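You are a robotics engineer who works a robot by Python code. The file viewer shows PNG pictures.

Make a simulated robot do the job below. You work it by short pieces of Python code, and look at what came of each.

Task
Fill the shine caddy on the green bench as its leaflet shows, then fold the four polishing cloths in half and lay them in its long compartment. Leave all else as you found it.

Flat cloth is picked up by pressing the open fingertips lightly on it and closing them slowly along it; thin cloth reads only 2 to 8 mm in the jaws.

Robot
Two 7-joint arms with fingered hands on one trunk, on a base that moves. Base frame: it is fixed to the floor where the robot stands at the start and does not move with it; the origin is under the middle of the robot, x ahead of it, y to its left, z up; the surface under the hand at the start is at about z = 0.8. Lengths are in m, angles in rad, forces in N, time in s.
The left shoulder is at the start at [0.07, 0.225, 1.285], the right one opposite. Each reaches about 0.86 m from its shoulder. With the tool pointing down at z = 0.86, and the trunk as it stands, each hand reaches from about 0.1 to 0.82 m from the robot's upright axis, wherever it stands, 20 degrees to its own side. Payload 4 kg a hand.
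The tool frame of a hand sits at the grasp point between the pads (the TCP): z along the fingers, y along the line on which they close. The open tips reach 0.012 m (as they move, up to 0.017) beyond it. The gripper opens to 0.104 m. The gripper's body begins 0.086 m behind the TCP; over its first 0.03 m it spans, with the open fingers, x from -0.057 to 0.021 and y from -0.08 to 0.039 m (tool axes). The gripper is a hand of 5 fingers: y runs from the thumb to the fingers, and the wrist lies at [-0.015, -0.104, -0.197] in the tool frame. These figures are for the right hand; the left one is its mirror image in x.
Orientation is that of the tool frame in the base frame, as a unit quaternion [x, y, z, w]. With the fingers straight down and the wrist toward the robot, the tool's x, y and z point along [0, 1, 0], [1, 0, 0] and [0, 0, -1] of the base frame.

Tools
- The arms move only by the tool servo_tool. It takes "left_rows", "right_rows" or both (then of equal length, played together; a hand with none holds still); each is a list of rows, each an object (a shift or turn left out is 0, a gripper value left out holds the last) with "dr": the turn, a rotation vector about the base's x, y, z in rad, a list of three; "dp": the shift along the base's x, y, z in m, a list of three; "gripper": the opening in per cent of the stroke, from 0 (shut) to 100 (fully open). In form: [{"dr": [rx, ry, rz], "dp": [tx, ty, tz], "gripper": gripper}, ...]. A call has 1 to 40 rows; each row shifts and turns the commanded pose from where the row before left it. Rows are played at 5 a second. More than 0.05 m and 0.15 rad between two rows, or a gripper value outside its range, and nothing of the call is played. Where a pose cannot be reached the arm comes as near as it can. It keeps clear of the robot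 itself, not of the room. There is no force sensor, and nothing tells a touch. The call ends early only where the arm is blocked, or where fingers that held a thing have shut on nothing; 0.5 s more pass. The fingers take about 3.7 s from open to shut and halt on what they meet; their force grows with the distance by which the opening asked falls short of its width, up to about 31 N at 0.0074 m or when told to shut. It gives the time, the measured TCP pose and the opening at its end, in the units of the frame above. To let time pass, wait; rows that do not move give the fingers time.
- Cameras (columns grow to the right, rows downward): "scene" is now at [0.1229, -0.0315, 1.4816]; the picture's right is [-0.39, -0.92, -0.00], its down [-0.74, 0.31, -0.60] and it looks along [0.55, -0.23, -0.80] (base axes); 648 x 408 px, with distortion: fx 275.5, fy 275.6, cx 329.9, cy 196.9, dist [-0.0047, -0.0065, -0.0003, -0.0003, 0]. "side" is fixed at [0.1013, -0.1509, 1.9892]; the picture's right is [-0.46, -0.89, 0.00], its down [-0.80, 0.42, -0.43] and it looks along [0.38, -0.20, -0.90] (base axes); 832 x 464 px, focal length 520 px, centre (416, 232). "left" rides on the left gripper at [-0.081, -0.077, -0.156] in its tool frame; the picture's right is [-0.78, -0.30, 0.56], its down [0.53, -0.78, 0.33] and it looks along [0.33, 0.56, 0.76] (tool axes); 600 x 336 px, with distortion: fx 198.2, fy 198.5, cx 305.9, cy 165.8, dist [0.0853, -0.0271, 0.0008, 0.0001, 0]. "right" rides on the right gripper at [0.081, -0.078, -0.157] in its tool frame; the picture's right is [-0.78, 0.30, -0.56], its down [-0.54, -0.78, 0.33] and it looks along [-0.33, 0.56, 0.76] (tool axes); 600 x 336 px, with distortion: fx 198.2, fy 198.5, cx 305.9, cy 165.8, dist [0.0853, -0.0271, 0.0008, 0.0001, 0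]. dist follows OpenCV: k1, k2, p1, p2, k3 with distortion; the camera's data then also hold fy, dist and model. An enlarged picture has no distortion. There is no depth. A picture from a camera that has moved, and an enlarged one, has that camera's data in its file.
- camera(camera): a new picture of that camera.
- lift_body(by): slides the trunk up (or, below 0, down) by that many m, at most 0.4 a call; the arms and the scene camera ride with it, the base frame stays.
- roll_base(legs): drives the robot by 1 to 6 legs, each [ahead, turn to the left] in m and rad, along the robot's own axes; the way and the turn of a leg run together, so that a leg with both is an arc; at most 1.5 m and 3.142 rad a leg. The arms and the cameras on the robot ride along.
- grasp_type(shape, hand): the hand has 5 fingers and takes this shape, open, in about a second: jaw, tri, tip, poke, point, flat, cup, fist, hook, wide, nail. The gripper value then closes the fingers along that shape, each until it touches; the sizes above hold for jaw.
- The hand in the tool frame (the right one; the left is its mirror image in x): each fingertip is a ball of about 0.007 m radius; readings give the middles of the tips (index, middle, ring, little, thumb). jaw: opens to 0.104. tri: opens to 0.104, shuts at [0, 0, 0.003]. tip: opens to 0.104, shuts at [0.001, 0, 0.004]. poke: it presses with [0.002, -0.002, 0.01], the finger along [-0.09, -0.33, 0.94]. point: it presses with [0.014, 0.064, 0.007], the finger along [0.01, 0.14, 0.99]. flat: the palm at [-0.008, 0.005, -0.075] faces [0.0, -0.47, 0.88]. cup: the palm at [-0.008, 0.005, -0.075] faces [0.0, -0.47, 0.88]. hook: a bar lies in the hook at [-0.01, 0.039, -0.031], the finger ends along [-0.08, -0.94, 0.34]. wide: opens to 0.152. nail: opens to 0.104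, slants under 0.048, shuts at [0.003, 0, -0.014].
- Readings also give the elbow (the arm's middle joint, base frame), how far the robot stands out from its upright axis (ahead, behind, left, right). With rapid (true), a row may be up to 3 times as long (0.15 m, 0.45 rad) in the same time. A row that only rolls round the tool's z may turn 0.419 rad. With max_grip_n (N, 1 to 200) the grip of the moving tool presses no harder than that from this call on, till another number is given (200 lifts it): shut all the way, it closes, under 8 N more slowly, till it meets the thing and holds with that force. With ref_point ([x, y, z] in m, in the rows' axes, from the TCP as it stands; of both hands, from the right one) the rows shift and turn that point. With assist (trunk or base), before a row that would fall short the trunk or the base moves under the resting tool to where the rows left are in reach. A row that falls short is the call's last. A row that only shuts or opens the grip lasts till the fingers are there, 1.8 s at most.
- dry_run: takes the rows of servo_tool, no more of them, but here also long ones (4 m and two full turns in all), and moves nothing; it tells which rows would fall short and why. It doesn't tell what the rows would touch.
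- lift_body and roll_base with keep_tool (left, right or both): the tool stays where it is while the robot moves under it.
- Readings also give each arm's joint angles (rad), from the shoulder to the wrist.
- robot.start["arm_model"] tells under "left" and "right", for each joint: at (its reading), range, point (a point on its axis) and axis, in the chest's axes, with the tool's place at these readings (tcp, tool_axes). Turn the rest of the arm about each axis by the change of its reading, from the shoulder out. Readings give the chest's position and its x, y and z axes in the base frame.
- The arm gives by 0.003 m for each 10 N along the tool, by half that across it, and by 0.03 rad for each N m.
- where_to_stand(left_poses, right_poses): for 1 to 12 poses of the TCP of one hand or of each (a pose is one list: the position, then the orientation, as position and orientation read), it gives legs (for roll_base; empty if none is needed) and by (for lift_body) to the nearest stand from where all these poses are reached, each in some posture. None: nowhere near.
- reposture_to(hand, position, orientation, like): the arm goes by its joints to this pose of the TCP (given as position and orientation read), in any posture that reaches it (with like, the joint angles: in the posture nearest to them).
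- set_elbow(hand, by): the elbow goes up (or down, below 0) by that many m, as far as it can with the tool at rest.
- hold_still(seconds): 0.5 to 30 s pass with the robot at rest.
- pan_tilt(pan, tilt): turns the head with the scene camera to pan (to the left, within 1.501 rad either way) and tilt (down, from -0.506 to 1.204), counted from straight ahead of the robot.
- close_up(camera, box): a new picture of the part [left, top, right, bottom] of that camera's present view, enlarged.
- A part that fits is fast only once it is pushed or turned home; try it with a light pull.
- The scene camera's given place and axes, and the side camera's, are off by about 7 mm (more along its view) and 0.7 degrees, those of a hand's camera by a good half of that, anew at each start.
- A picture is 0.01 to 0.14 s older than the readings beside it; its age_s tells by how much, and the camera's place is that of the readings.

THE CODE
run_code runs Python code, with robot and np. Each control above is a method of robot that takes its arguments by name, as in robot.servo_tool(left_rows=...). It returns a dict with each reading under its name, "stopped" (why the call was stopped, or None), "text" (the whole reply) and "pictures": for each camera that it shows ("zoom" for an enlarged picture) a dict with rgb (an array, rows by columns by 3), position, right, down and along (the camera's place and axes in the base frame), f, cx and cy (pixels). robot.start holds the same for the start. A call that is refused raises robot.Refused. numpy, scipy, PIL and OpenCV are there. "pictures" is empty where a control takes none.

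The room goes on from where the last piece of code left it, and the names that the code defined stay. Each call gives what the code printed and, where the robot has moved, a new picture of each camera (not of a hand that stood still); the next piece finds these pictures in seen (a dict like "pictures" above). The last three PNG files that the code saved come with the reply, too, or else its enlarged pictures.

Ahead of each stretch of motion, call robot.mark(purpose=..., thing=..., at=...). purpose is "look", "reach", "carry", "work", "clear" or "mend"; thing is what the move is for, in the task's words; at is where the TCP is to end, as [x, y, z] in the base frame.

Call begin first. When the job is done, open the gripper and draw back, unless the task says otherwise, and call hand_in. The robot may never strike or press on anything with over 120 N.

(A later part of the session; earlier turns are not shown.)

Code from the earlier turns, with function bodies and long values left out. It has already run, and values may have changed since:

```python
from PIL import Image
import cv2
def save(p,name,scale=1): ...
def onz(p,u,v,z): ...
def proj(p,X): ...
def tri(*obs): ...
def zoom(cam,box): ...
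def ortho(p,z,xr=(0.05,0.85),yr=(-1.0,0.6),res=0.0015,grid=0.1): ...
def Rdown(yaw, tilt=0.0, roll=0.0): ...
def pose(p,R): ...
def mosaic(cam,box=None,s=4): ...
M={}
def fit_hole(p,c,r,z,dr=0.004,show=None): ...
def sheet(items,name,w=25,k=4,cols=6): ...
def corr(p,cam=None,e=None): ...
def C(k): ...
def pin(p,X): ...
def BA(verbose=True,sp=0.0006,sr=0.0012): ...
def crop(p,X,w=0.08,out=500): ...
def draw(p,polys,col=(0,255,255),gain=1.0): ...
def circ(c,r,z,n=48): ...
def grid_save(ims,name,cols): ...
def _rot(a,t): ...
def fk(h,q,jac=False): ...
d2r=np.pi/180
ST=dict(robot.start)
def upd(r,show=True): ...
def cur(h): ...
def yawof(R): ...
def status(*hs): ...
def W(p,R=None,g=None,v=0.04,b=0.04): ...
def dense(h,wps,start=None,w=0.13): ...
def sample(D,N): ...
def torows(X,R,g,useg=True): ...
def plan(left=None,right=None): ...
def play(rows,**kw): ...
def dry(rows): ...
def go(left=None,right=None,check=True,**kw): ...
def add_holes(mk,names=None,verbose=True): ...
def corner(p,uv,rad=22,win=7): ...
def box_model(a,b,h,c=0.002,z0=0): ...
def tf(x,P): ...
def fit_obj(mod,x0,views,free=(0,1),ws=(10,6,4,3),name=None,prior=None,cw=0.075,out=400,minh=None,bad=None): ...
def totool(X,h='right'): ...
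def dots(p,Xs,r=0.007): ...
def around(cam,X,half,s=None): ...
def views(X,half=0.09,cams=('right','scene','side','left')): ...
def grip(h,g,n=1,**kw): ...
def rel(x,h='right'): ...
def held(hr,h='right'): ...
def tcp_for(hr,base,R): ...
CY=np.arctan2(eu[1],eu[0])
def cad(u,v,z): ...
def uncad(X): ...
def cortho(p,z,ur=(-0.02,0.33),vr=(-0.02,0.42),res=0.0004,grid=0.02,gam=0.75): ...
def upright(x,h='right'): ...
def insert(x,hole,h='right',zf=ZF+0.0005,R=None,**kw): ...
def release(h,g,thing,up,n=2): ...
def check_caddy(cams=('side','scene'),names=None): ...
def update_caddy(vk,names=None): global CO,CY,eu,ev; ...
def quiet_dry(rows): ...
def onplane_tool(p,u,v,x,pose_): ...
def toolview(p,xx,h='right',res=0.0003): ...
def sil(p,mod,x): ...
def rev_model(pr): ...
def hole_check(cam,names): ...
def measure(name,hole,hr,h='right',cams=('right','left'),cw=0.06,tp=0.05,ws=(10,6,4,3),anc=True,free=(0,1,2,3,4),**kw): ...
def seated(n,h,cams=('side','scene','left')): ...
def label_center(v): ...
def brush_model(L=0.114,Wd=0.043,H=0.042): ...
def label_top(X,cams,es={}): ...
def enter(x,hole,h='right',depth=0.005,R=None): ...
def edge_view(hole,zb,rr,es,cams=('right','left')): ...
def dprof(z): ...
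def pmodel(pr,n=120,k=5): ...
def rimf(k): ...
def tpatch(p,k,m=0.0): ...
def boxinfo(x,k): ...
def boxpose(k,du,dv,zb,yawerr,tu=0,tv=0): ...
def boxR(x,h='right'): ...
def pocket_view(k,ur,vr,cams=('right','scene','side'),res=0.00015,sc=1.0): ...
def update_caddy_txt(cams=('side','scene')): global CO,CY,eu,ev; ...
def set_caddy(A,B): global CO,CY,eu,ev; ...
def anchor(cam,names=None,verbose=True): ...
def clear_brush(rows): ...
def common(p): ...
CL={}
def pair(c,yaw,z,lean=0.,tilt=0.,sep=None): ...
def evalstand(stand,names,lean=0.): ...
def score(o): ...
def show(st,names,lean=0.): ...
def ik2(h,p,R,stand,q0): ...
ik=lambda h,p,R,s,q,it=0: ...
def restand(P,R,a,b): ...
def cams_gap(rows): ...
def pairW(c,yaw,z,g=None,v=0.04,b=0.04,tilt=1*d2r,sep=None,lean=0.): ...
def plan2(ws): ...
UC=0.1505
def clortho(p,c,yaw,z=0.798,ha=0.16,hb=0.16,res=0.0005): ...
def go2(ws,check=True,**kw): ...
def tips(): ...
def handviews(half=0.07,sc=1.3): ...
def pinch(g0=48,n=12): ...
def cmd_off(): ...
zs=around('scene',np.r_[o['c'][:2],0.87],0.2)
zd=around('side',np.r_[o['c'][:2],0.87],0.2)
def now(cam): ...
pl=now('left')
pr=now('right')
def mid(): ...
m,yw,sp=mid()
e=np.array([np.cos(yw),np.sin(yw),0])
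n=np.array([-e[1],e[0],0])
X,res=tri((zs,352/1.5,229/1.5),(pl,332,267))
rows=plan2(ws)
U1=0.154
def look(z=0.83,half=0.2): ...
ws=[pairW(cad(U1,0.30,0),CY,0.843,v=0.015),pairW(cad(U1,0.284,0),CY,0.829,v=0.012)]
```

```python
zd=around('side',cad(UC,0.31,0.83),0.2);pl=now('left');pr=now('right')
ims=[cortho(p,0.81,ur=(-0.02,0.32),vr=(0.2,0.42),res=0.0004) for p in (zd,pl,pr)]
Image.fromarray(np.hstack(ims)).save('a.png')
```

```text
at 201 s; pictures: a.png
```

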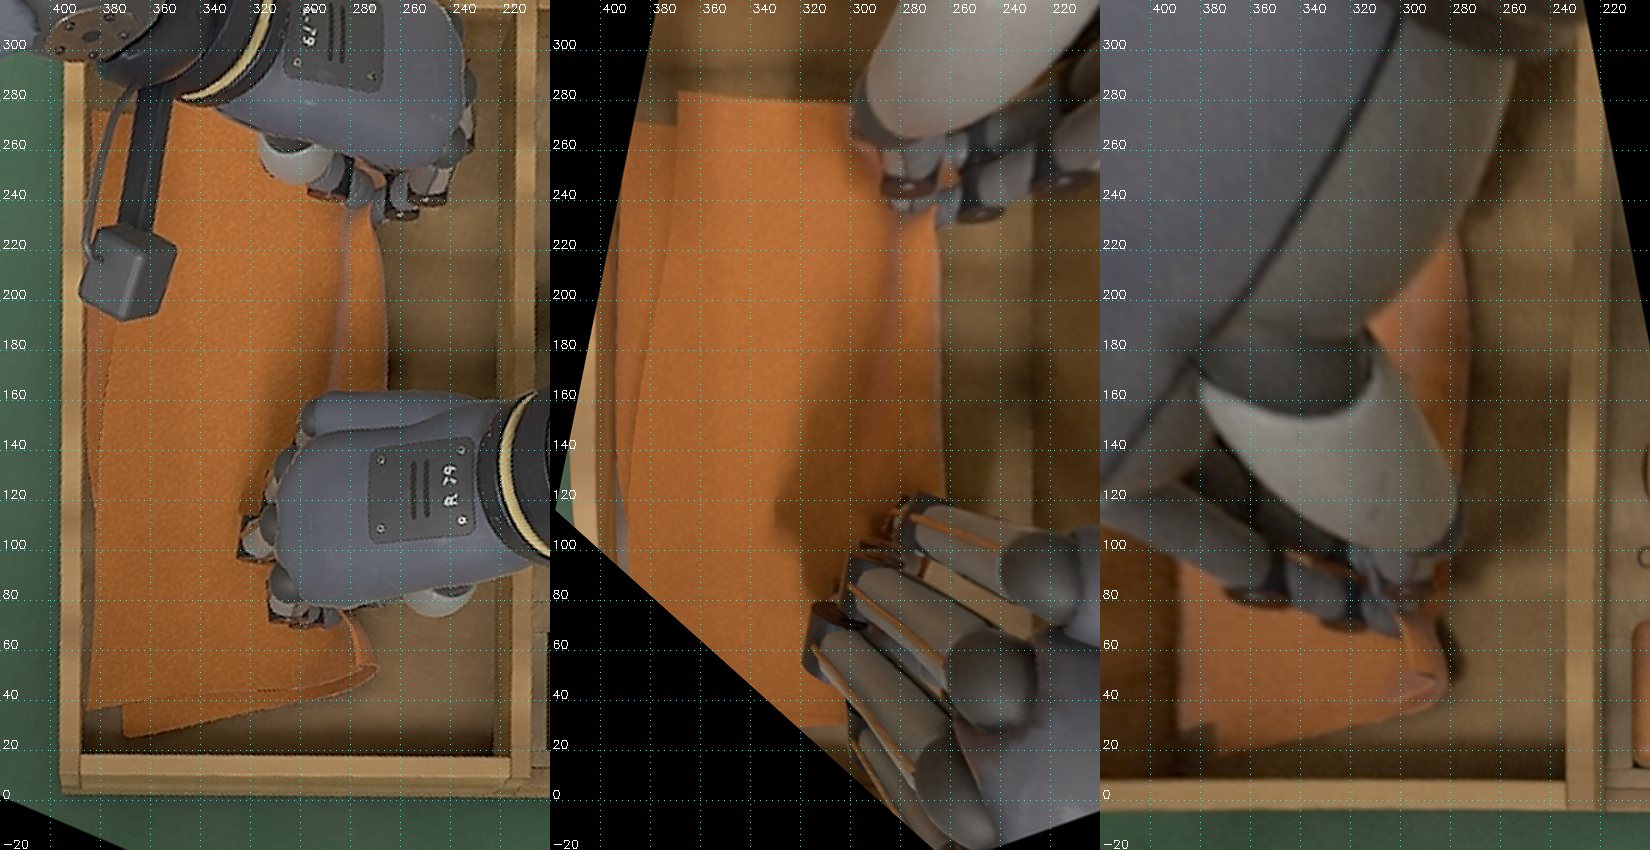

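```python
r=go2([pairW(cad(U1,0.277,0),CY,0.827,v=0.01)])
robot.mark(purpose='clear',thing='orange polishing cloth',at=list(np.round(cad(U1-0.08,0.275,0.895),3)))
r=play({'left_rows':[{'gripper':17}],'right_rows':[{'gripper':17}]})
tips()
r=go2([pairW(cad(U1,0.274,0),CY,0.85,v=0.015),pairW(cad(U1,0.276,0),CY,0.895,v=0.025)])
tips()
look()
```

```text
left [ 0.481  -0.2799  0.8276] w 0.0187 tip bottoms [0.8174 0.8165 0.8208 0.8335 0.8173] y [ 0.0164  0.0164  0.0158  0.0187 -0.0167]
right [ 0.3221 -0.2681  0.8275] w 0.0187 tip bottoms [0.8171 0.8166 0.8204 0.8331 0.8174] y [ 0.0161  0.0156  0.0169  0.0184 -0.0175]
chest [0.0605, 0.152, 1.1983] t 203.0
left [ 0.4818 -0.2808  0.8951] w 0.0187 tip bottoms [0.8849 0.8839 0.8882 0.9008 0.8848] y [ 0.0164  0.0164  0.0158  0.0187 -0.0167]
right [ 0.3212 -0.2685  0.8945] w 0.0182 tip bottoms [0.8829 0.8836 0.888  0.9001 0.8844] y [ 0.0146  0.0156  0.0167  0.0184 -0.0175]
chest [0.0603, 0.1518, 1.1978] t 204.7
at 205 s; pictures: scene, right, left, side, a.png, b.png, c.png
```

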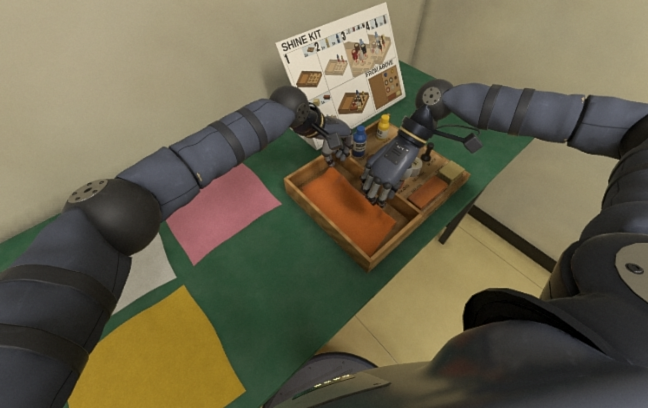

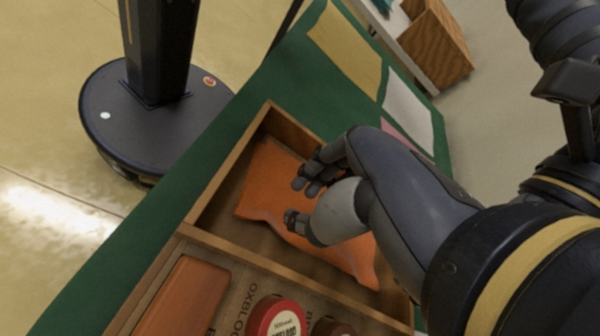

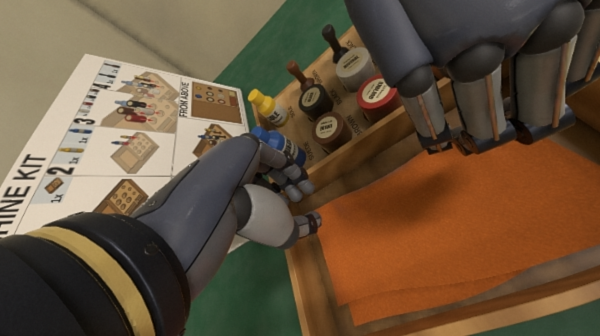

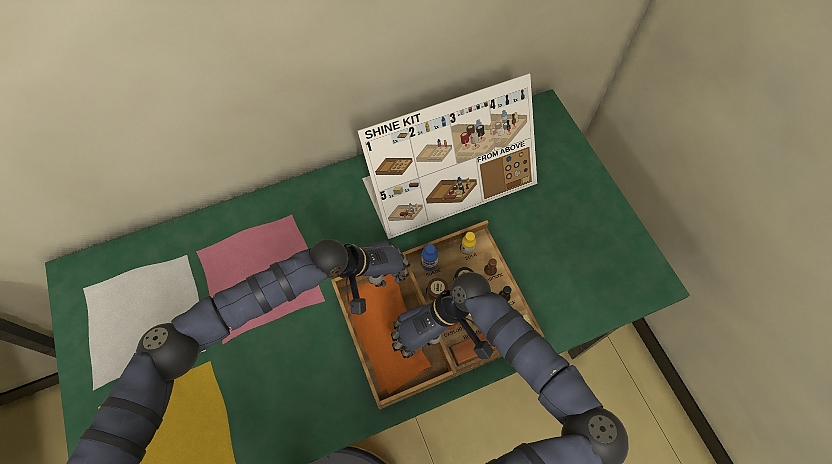

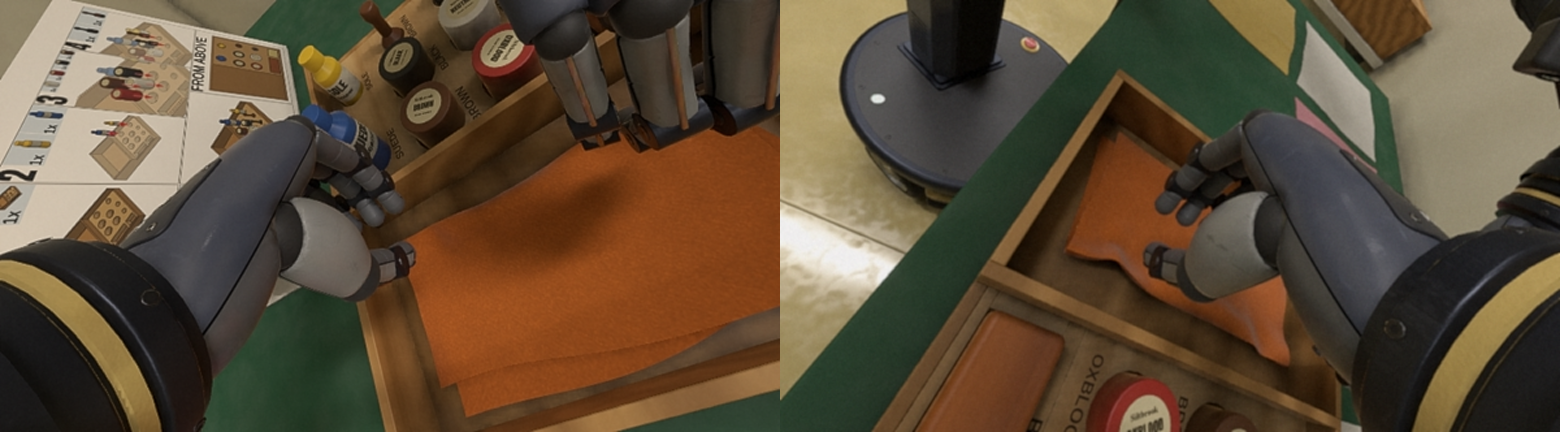

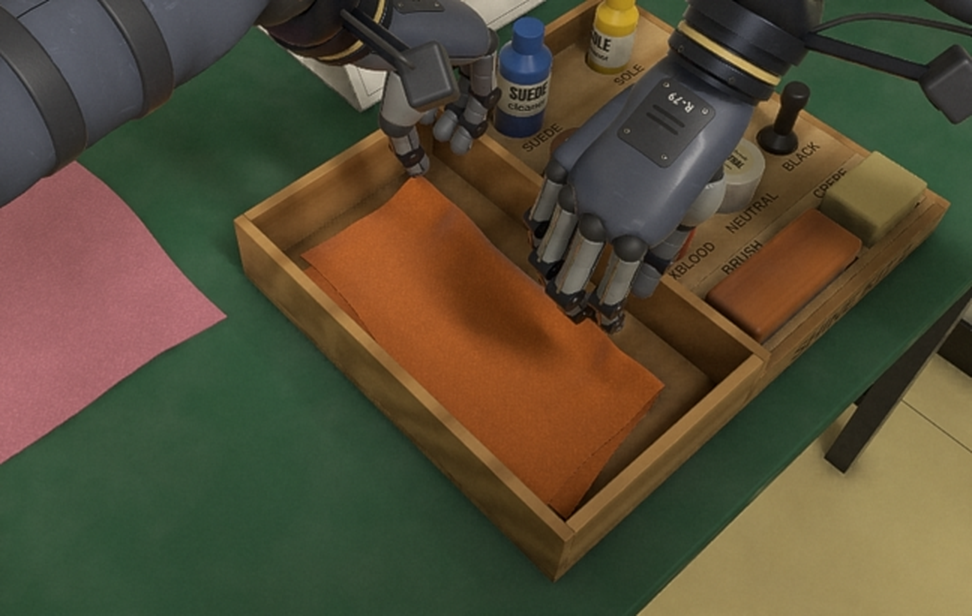

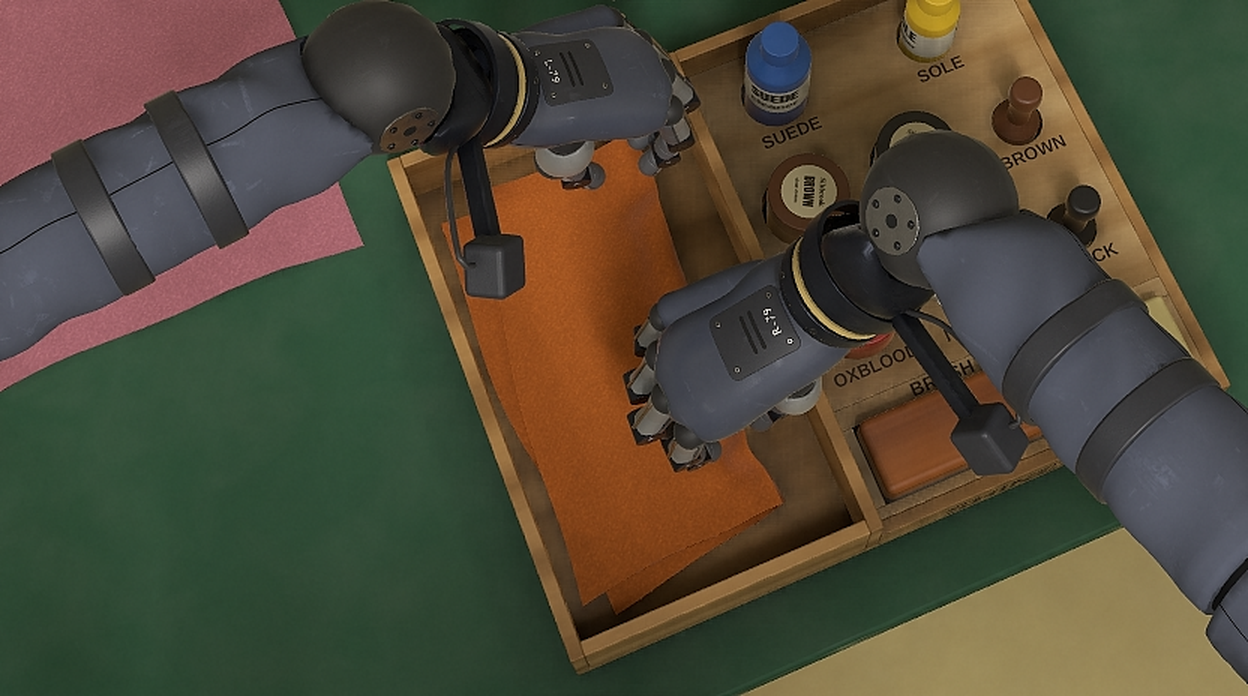

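```python
zd=around('side',cad(UC,0.31,0.83),0.2);zs=around('scene',cad(UC,0.31,0.83),0.2);pl=now('left')
ims=[cortho(p,0.811,ur=(-0.02,0.32),vr=(0.2,0.42),res=0.0004) for p in (zd,zs,pl)]
Image.fromarray(np.hstack(ims)).save('a.png')
for k,v in CL.items(): print(k,v)
print([k for k in M])
```

```text
orange {'c': array([0.3866, 0.0103]), 'yaw': np.float64(-0.14335218548551673), 'L': np.float64(0.2524805813498645), 'Wd': np.float64(0.24964820208783806), 'mid': [(0.11, np.float64(-1.3), 250), (0.08, np.float64(-3.8), 249), (0.04, np.float64(-5.5), 252), (0, np.float64(-4.3), 256), (-0.04, np.float64(-2.0), 252), (-0.08, np.float64(-1.0), 248), (-0.11, np.float64(-0.5), 249)], 'ends': (np.float64(0.13499999999999998), np.float64(-0.12100000000000025)), 'g': array([0.3903, 0.0082])}
yellow {'c': array([0.4091, 0.2893]), 'yaw': np.float64(-0.07366042021736478), 'L': np.float64(0.25248808952980234), 'Wd': np.float64(0.2496344505218138), 'mid': [(0.11, np.float64(-1.5), 249), (0.08, np.float64(-3.8), 248), (0.04, np.float64(-5.5), 252), (0, np.float64(-4.8), 255), (-0.04, np.float64(-2.3), 252), (-0.08, np.float64(-1.3), 248), (-0.11, np.float64(-0.8), 249)], 'ends': (np.float64(0.13449999999999998), np.float64(-0.12050000000000025)), 'g': array([0.4129, 0.2875])}
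pink {'c': array([ 0.6708, -0.0129]), 'yaw': np.float64(-0.05554423559081177), 'L': np.float64(0.25304630775106407), 'Wd': np.float64(0.24963988357424693), 'mid': [(0.11, np.float64(-1.3), 250), (0.08, np.float64(-3.8), 249), (0.04, np.float64(-5.8), 253), (0, np.float64(-4.5), 255), (-0.04, np.float64(-2.0), 252), (-0.08, np.float64(-1.0), 248), (-0.11, np.float64(-0.5), 249)], 'ends': (np.float64(0.13549999999999998), np.float64(-0.12150000000000025)), 'g': array([ 0.6747, -0.0147])}
white {'c': array([0.6936, 0.2665]), 'yaw': np.float64(-0.1250394501997143), 'L': np.float64(0.2527954544085056), 'Wd': np.float64(0.24979874475969235), 'mid': [(0.11, np.float64(-1.5), 249), (0.08, np.float64(-4.3), 248), (0.04, np.float64(14.2), 292), (0, np.float64(4.0), 272), (-0.04, np.float64(-2.3), 252), (-0.08, np.float64(-1.0), 247), (-0.11, np.float64(-0.8), 249)], 'ends': (np.float64(0.13399999999999998), np.float64(-0.12100000000000025)), 'g': array([0.6974, 0.2645])}
['side0', 'scene0', 'right0', 'left0', 'side1', 'scene1', 'right1', 'left1', 'side2', 'scene2', 'right2', 'left2', 'right3', 'right4', 'scene4', 'side4', 'right5', 'scene5', 'side5', 'right6', 'scene6', 'side6', 'left6', 'right7', 'scene7', 'side7', 'left7', 'right8', 'scene8', 'side8', 'side9', 'scene9', 'left10', 'right11', 'scene11', 'side11', 'right12', 'scene12', 'side12', 'left12', 'right13', 'scene13', 'side13', 'left13', 'right14', 'scene14', 'side14', 'side15', 'scene15', 'left16', 'left17', 'right18', 'scene18', 'side18', 'right19', 'scene19', 'side19', 'right20', 'scene20', 'side20', 'left20', 'right21', 'left21', 'right22', 'left22', 'right23', 'left23', 'right24', 'scene24', 'side24', 'side25', 'scene25', 'side26', 'scene26', 'left26', 'right27', 'scene27', 'side27', 'right28', 'left28', 'side28', 'right29',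 'left29', 'right30', 'left30', 'side30', 'right31', 'left31', 'side31', 'right32', 'left32', 'side32', 'right33', 'left33', 'side33', 'right34', 'scene34', 'side34', 'side35', 'scene35', 'side36', 'scene36', 'left36', 'right37', 'scene37', 'side37', 'right38', 'left38', 'right39', 'scene39', 'side39', 'side40', 'scene40', 'side41', 'scene41', 'left41', 'right42', 'scene42', 'side42', 'right43', 'left43', 'right44', 'left44', 'right45', 'left45', 'side45', 'scene46', 'left46', 'right47', 'left47', 'side47', 'right48', 'left48', 'scene48', 'side48', 'right49', 'left49', 'side49', 'right50', 'left50', 'side50', 'right51', 'left51', 'side51', 'right52', 'scene52', 'side52', 'scene53', 'left53', 'side53', 'right54', 'scene54', 'side54', 'right55', 'left55', 'side55', 'right56', 'left56', 'side56', 'right57', 'scene57', 'side57', 'scene58', 'left58', 'side58', 'side59', 'scene59', 'right60', 'scene60', 'side60', 'right61', 'scene61', 'side61', 'scene62', 'side62', 'scene63', 'side63', 'right64', 'scene64', 'side64', 'scene65', 'side65', 'scene66', 'side66', 'right67', 'rbody']
at 205 s; pictures: a.png
```

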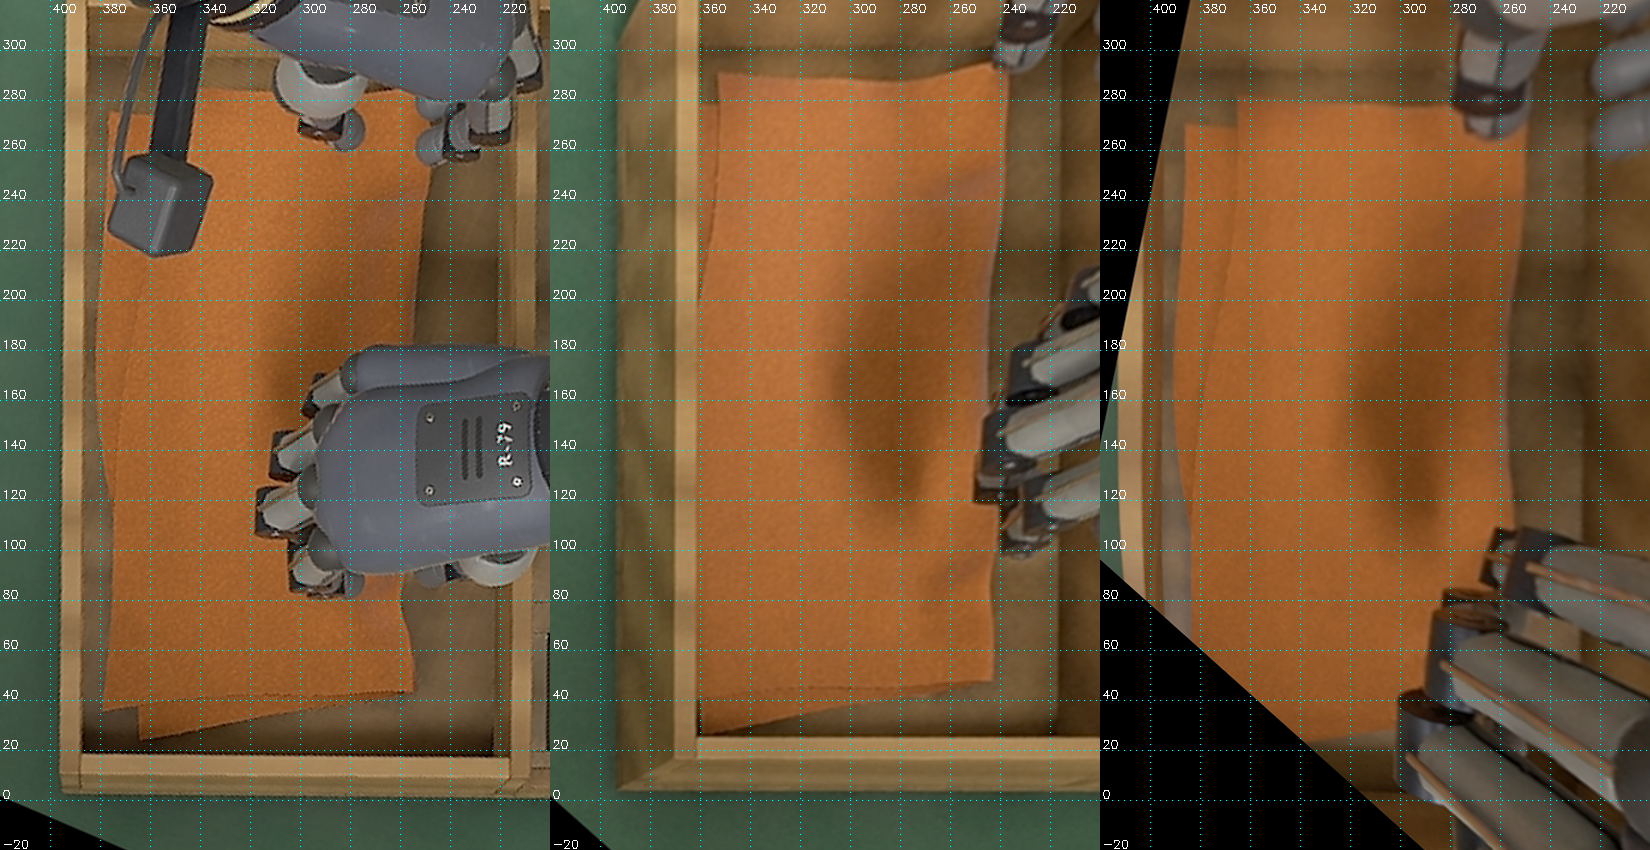

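```python
def pairS(c,yaw,z,g=None,v=0.04,b=0.04,tilt=1*d2r,lean=0.,st=(0.0045,0.003)):
    a,b_=pairW(c,yaw,z,g,v,b,tilt,None,lean);n=np.r_[-np.sin(yaw),np.cos(yaw),0]
    a['p']=a['p']-st[0]*n;b_['p']=b_['p']+st[1]*n;return a,b_
y_=CL['yellow'];gy=y_['g']
print(cmd_off())
ws=[pairW(cad(U1,0.33,0),CY,0.905,g=20,v=0.035),pairW(cad(U1,0.50,0),CY,0.90,g=35,v=0.05),pairS(gy-np.array([0,0.05]),y_['yaw'],0.865,g=48,v=0.05),pairS(gy,y_['yaw'],0.835,g=48,v=0.03,b=0.02),pairS(gy,y_['yaw'],0.817,g=48,v=0.012)]
rows=plan2(ws);print(len(rows['left_rows']));t=dry(rows);print(t)
if t.startswith('every row'):
    robot.mark(purpose='reach',thing='yellow polishing cloth',at=list(np.round(ws[-1][1]['p'],3)))
    r=play(rows);tips();status();print(cmd_off());print([w['p'] for w in ws[-1]])
    handviews(0.12)
```

```text
{'left': array([-0.0005,  0.0007, -0.0003]), 'right': array([0.0002, 0.0005, 0.0002])}
18
every row is in reach
left fingertips at the last pose, as now bent (base frame): [[0.485, 0.262, 0.813], [0.502, 0.26, 0.813], [0.519, 0.259, 0.817], [0.533, 0.256, 0.829], [0.493, 0.294, 0.814]]
right fingertips at the last pose, as now bent (base frame): [[0.329, 0.312, 0.813], [0.346, 0.312, 0.813], [0.363, 0.312, 0.817], [0.378, 0.311, 0.829], [0.332, 0.28, 0.814]]
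left [0.492  0.2778 0.8166] w 0.0492 tip bottoms [0.8059 0.8059 0.8105 0.8223 0.8067] y [ 0.0318  0.032   0.0318  0.0349 -0.0326]
right [0.334  0.2968 0.8166] w 0.0494 tip bottoms [0.8057 0.8069 0.8106 0.8223 0.8063] y [ 0.0313  0.0318  0.0316  0.0339 -0.0325]
chest [0.0606, 0.1526, 1.1981] t 208.8
left [0.492  0.2778 0.8166] yaw -94.2 z [-0.0026 -0.0159 -0.9999] w 0.0492 q [0.977, 1.475, -1.604, 2.082, 1.805, -0.565, -0.979] elb [0.38, 0.616, 1.169]
right [0.334  0.2968 0.8166] yaw 85.6 z [ 0.0025  0.0139 -0.9999] w 0.0494 q [0.815, -0.141, -1.62, 1.723, 0.888, -1.077, -0.089] elb [0.279, -0.113, 0.975]
t 208.8 base [0.0605, 0.1551, -0.404] chest [0.0606, 0.1526, 1.1981]
{'left': array([-0.0003, -0.0006, -0.0001]), 'right': array([-0.0006,  0.0002, -0.0002])}
[array([0.4924, 0.2771, 0.817 ]), array([0.3334, 0.2964, 0.817 ])]
at 209 s; pictures: scene, right, left, side, a.png
```

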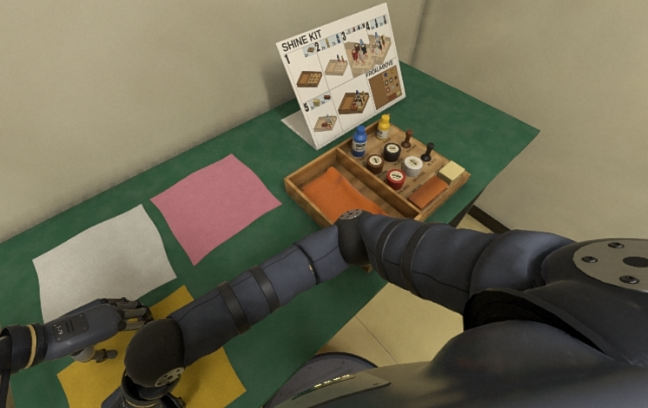

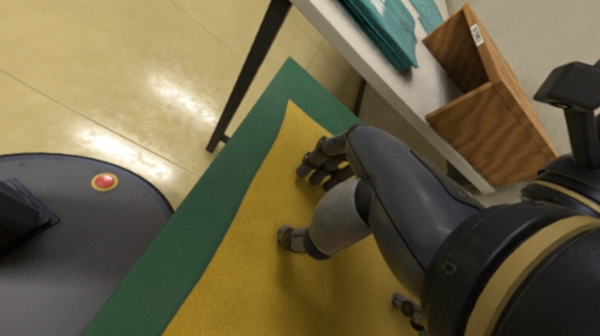

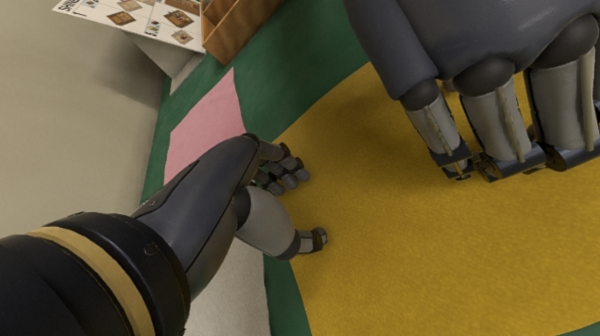

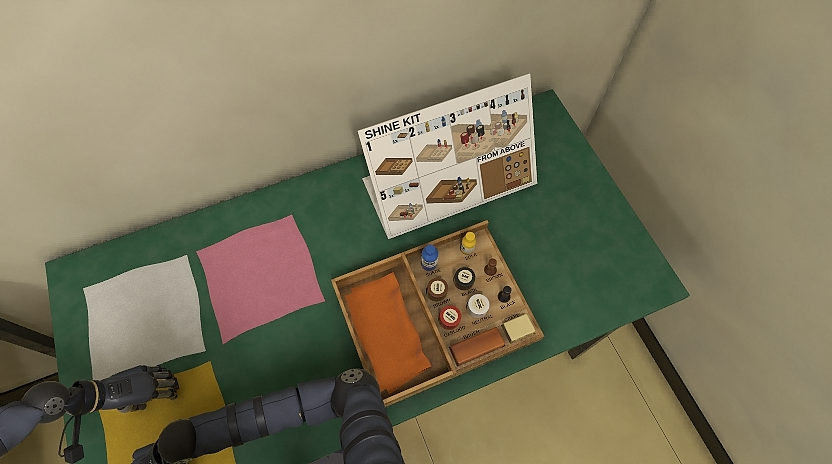

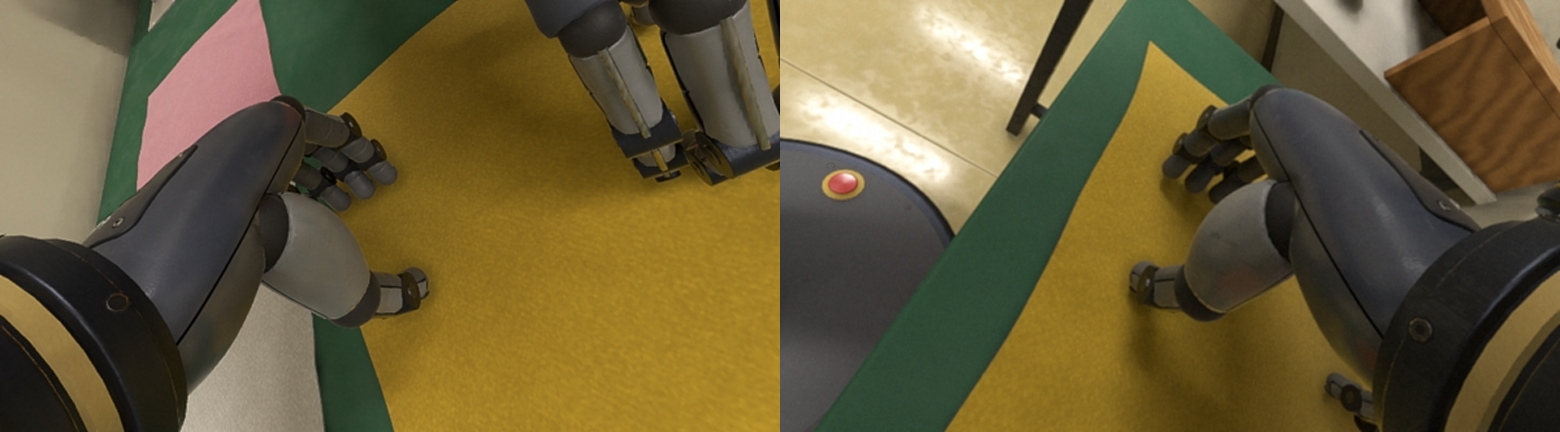

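```python
rows=[{'dp':[0,0,d]} for d in (-0.0028,-0.0018,-0.0009)]
r=play({'left_rows':rows,'right_rows':rows});tips();print(cmd_off())
```

```text
left [0.4917 0.2773 0.8123] w 0.0494 tip bottoms [0.8015 0.8016 0.8062 0.818  0.8024] y [ 0.0318  0.032   0.0318  0.0349 -0.0326]
right [0.3334 0.2971 0.813 ] w 0.0494 tip bottoms [0.8021 0.8033 0.807  0.8188 0.8027] y [ 0.0313  0.0318  0.0316  0.0339 -0.0325]
chest [0.0601, 0.1524, 1.1981] t 209.7
{'left': array([-0.    , -0.0001, -0.0009]), 'right': array([ 0.    , -0.0001, -0.0018])}
at 210 s; pictures: scene, right, left, side
```

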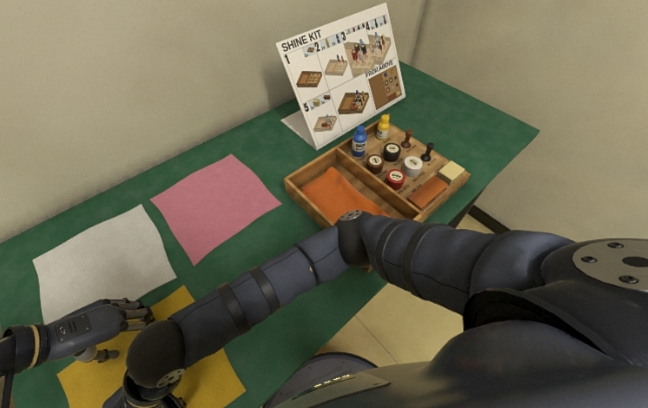

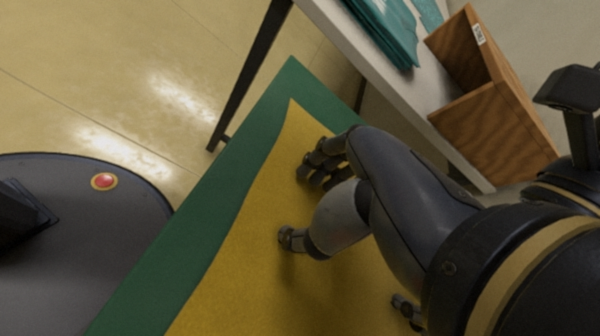

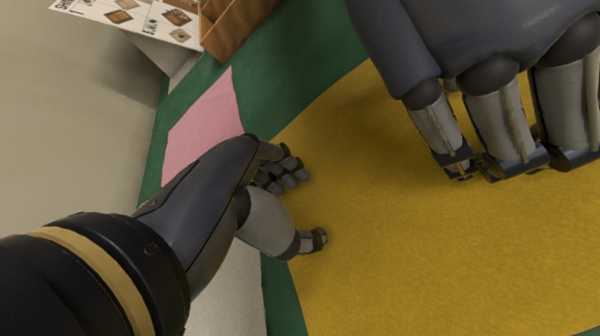

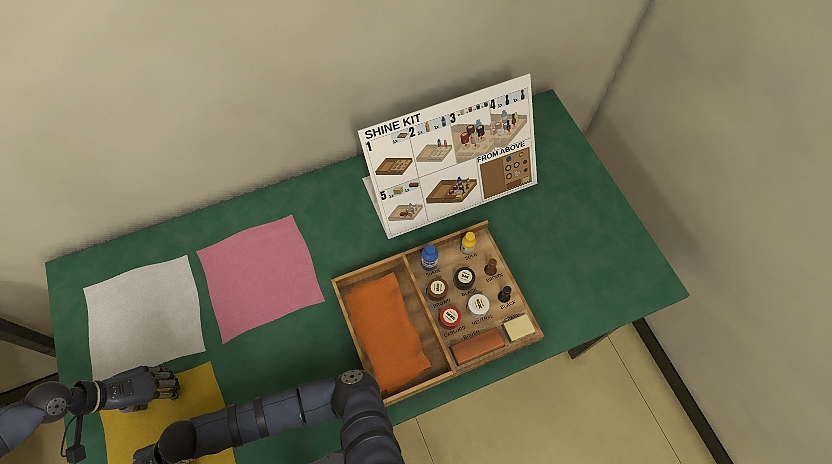

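```python
def close2(g0=48,n=12,target=0.0009):
    off=cmd_off();rows={}
    gs=np.linspace(g0,0,n+1)[1:]
    for h in ('left','right'):
        ex=max(0.,-off[h][2]-target)
        dz=np.full(n,0.00002);dz[:2]+=ex/2
        rows[h+'_rows']=[{'dp':[0,0,float(d)],'gripper':float(g)} for d,g in zip(dz,gs)]+[{'gripper':0}]
    return play(rows)
robot.mark(purpose='work',thing='yellow polishing cloth',at=list(np.round(cur('right')[0],3)))
r=close2();tips();print(cmd_off());print(r['stopped'])
handviews(0.08)
```

```text
STOPPED: stopped in row 2 (right hand): the held thing left the tool; the commanded pose is now the measured one
t: 210.8
left_position: [0.4915, 0.2768, 0.8123]
left_orientation: [0.999, -0.037, 0.0, 0.009]
left_gripper_width: 0.0355
left_shape: jaw
left_fingertips: [[-0.0064, 0.0268, 0.0039], [0.0108, 0.0266, 0.0039], [0.0277, 0.0272, 0.0011], [0.0424, 0.0291, -0.0126], [-0.0003, -0.0253, 0.0029]]
left_joint angles: [0.969, 1.466, -1.607, 2.075, 1.801, -0.555, -0.983]
left_elbow: [0.382, 0.614, 1.167]
right_position: [0.3335, 0.2975, 0.8132]
right_orientation: [0.037, 0.999, 0.007, 0.001]
right_gripper_width: 0.0406
right_shape: jaw
right_fingertips: [[0.0063, 0.0284, 0.0039], [-0.0112, 0.0267, 0.0037]
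left [0.4915 0.2768 0.8123] w 0.0355 tip bottoms [0.8019 0.8019 0.8047 0.8184 0.8019] y [ 0.0268  0.0266  0.0272  0.0291 -0.0253]
right [0.3335 0.2975 0.8132] w 0.0406 tip bottoms [0.8027 0.8029 0.8051 0.8191 0.8029] y [ 0.0284  0.0267  0.029   0.0294 -0.0268]
chest [0.0602, 0.1526, 1.1981] t 210.8
{'left': array([ 0.0003, -0.0009,  0.    ]), 'right': array([ 0.0002, -0.0003,  0.0003])}
stopped in row 2 (right hand): the held thing left the tool; the commanded pose is now the measured one
at 211 s; pictures: scene, right, left, side, a.png
```

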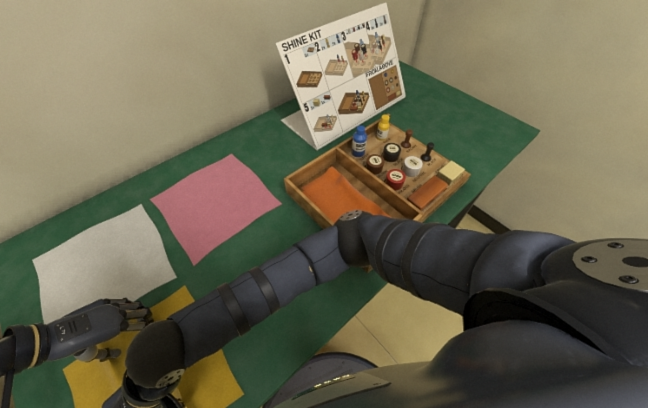

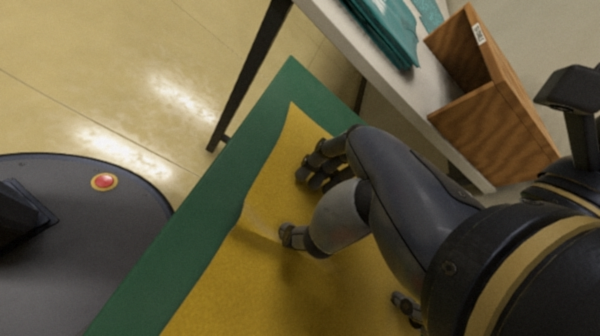

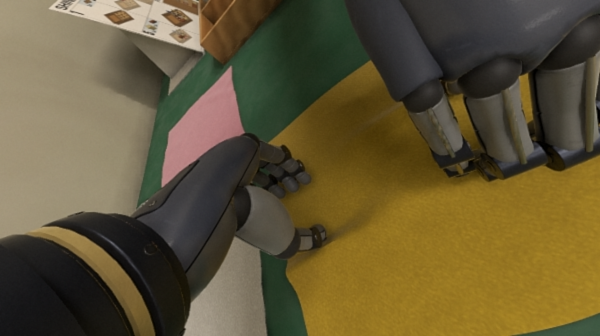

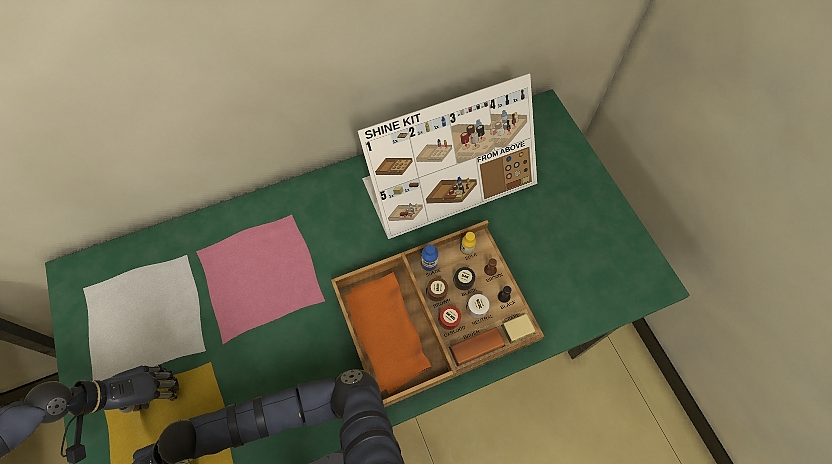

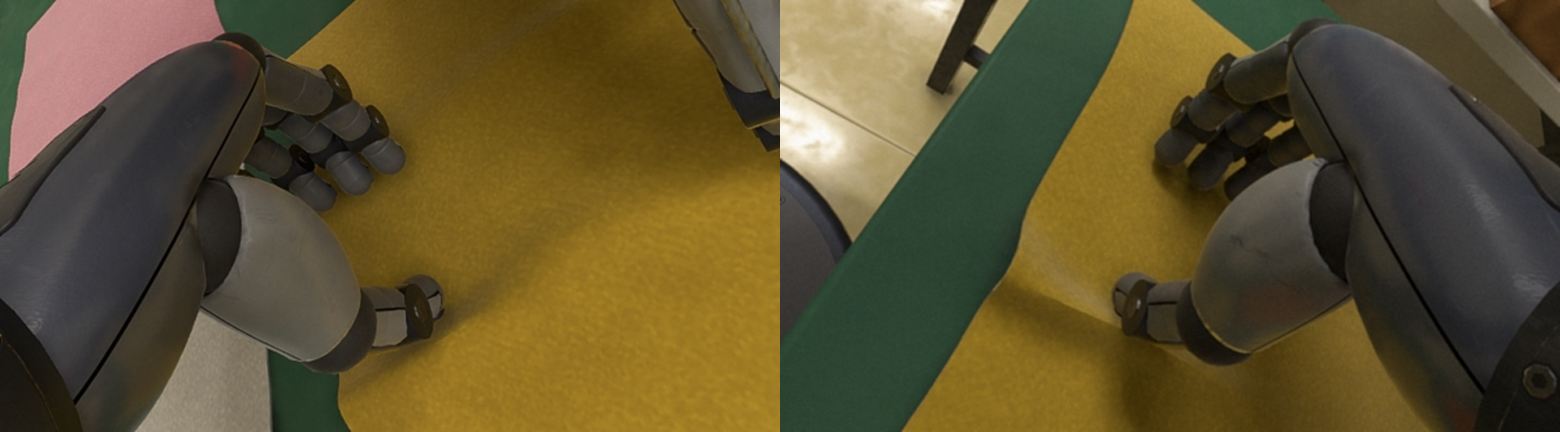

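```python
def close3(g0,n,press=(0.0009,0.0012)):
    rows={}
    for h,pz,g_ in zip(('left','right'),press,g0):
        gs=np.linspace(g_,0,n+1)[1:];dz=np.full(n,0.00002);dz[0]=-pz
        rows[h+'_rows']=[{'dp':[0,0,float(d)],'gripper':float(g)} for d,g in zip(dz,gs)]+[{'gripper':0}]
    return play(rows)
r=close3((35,39),9);tips();print(cmd_off());print(r['stopped'])
handviews(0.08)
```

```text
left [0.4922 0.2763 0.8126] w 0.0 tip bottoms [0.8017 0.8012 0.8049 0.8178 0.8041] y [0.0022 0.0034 0.0004 0.0019 0.0014]
right [0.3336 0.2975 0.8128] w 0.0 tip bottoms [0.8011 0.8023 0.8061 0.8176 0.8035] y [ 0.0036  0.0015 -0.0004  0.0028  0.0024]
chest [0.0604, 0.1524, 1.198] t 220.4
{'left': array([-0.0008,  0.0005, -0.0016]), 'right': array([-0.0001, -0.0007, -0.0008])}
None
at 221 s; pictures: scene, right, left, side, a.png
```

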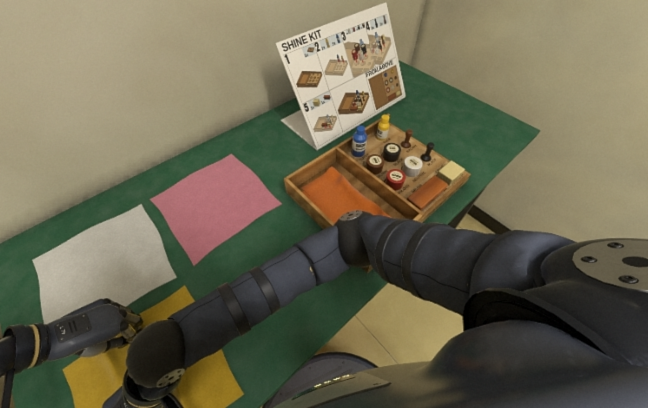

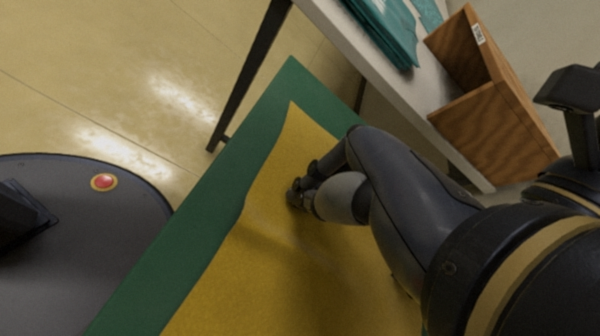

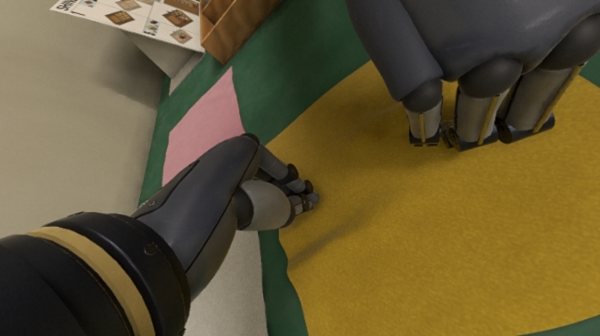

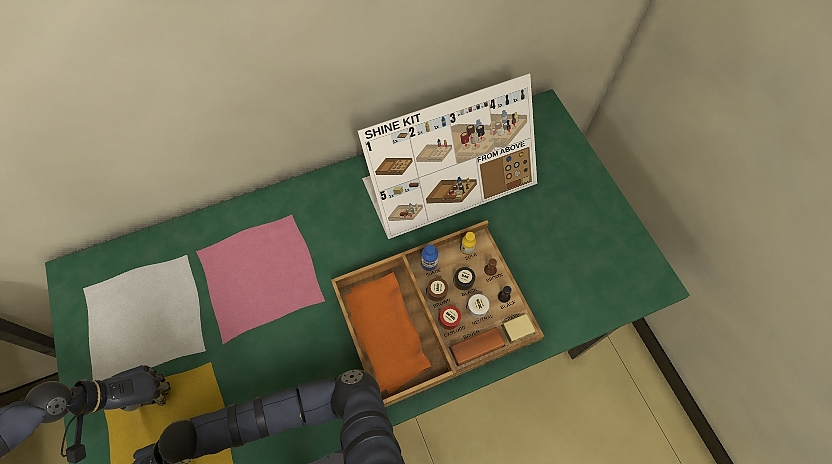

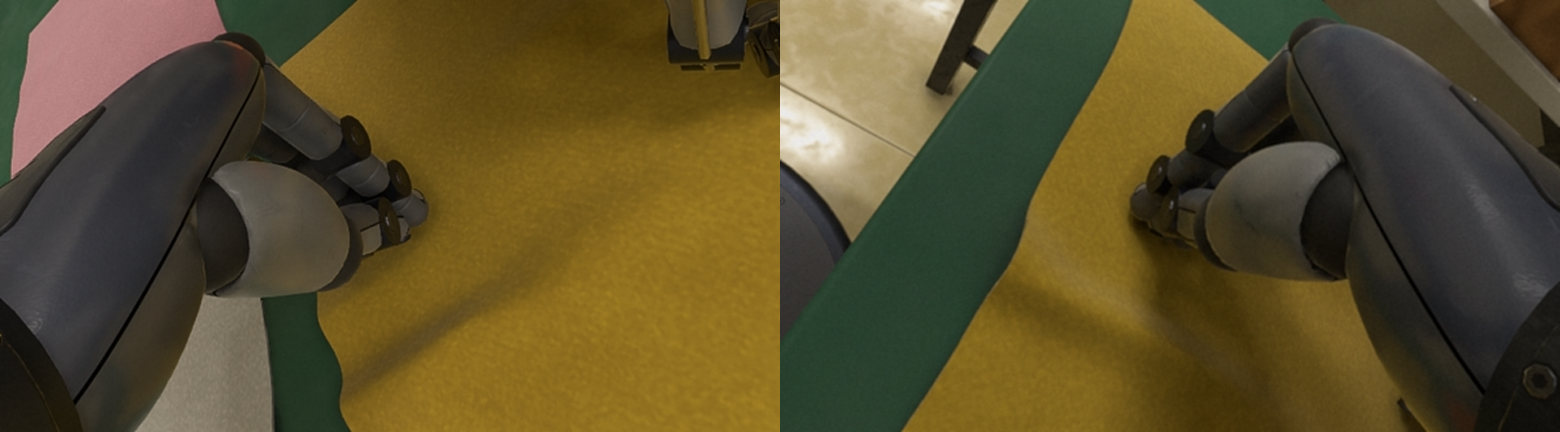

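```python
def clview(ps,c,yaw,z=0.80,name='a.png'):
    ims=[]
    for p in ps:
        im,a,b=clortho(p,c,yaw,z,0.16,0.16,0.0006);im=im.copy()
        for g in np.arange(-0.15,0.151,0.025):
            k=int(round((0.16-g)/0.0006));im[k,::5]=(0,255,255);im[::5,k]=(0,255,255)
            cv2.putText(im,'%d'%round(g*1000),(2,k-2),0,0.35,(255,255,255),1);cv2.putText(im,'%d'%round(g*1000),(k+2,10),0,0.35,(255,255,255),1)
        ims.append(im)
    grid_save(ims,name,3)
clview([C('side0'),now('side'),now('scene'),now('left'),now('right')],y_['c'],y_['yaw'],0.799)
for h in ('left','right'): print(h,ST[h+'_fingertips'],ST[h+'_orientation'])
```

```text
left [[-0.0077, 0.0022, 0.0039], [0.0105, 0.0034, 0.0045], [0.0276, 0.0004, 0.0008], [0.0433, 0.0019, -0.0121], [0.0011, 0.0014, 0.0015]] [0.999, -0.038, 0.001, 0.009]
right [[0.0071, 0.0036, 0.0047], [-0.0124, 0.0015, 0.0035], [-0.0289, -0.0004, -0.0003], [-0.0424, 0.0028, -0.0117], [-0.0024, 0.0024, 0.0023]] [0.038, 0.999, 0.008, 0.001]
at 224 s; pictures: a.png
```

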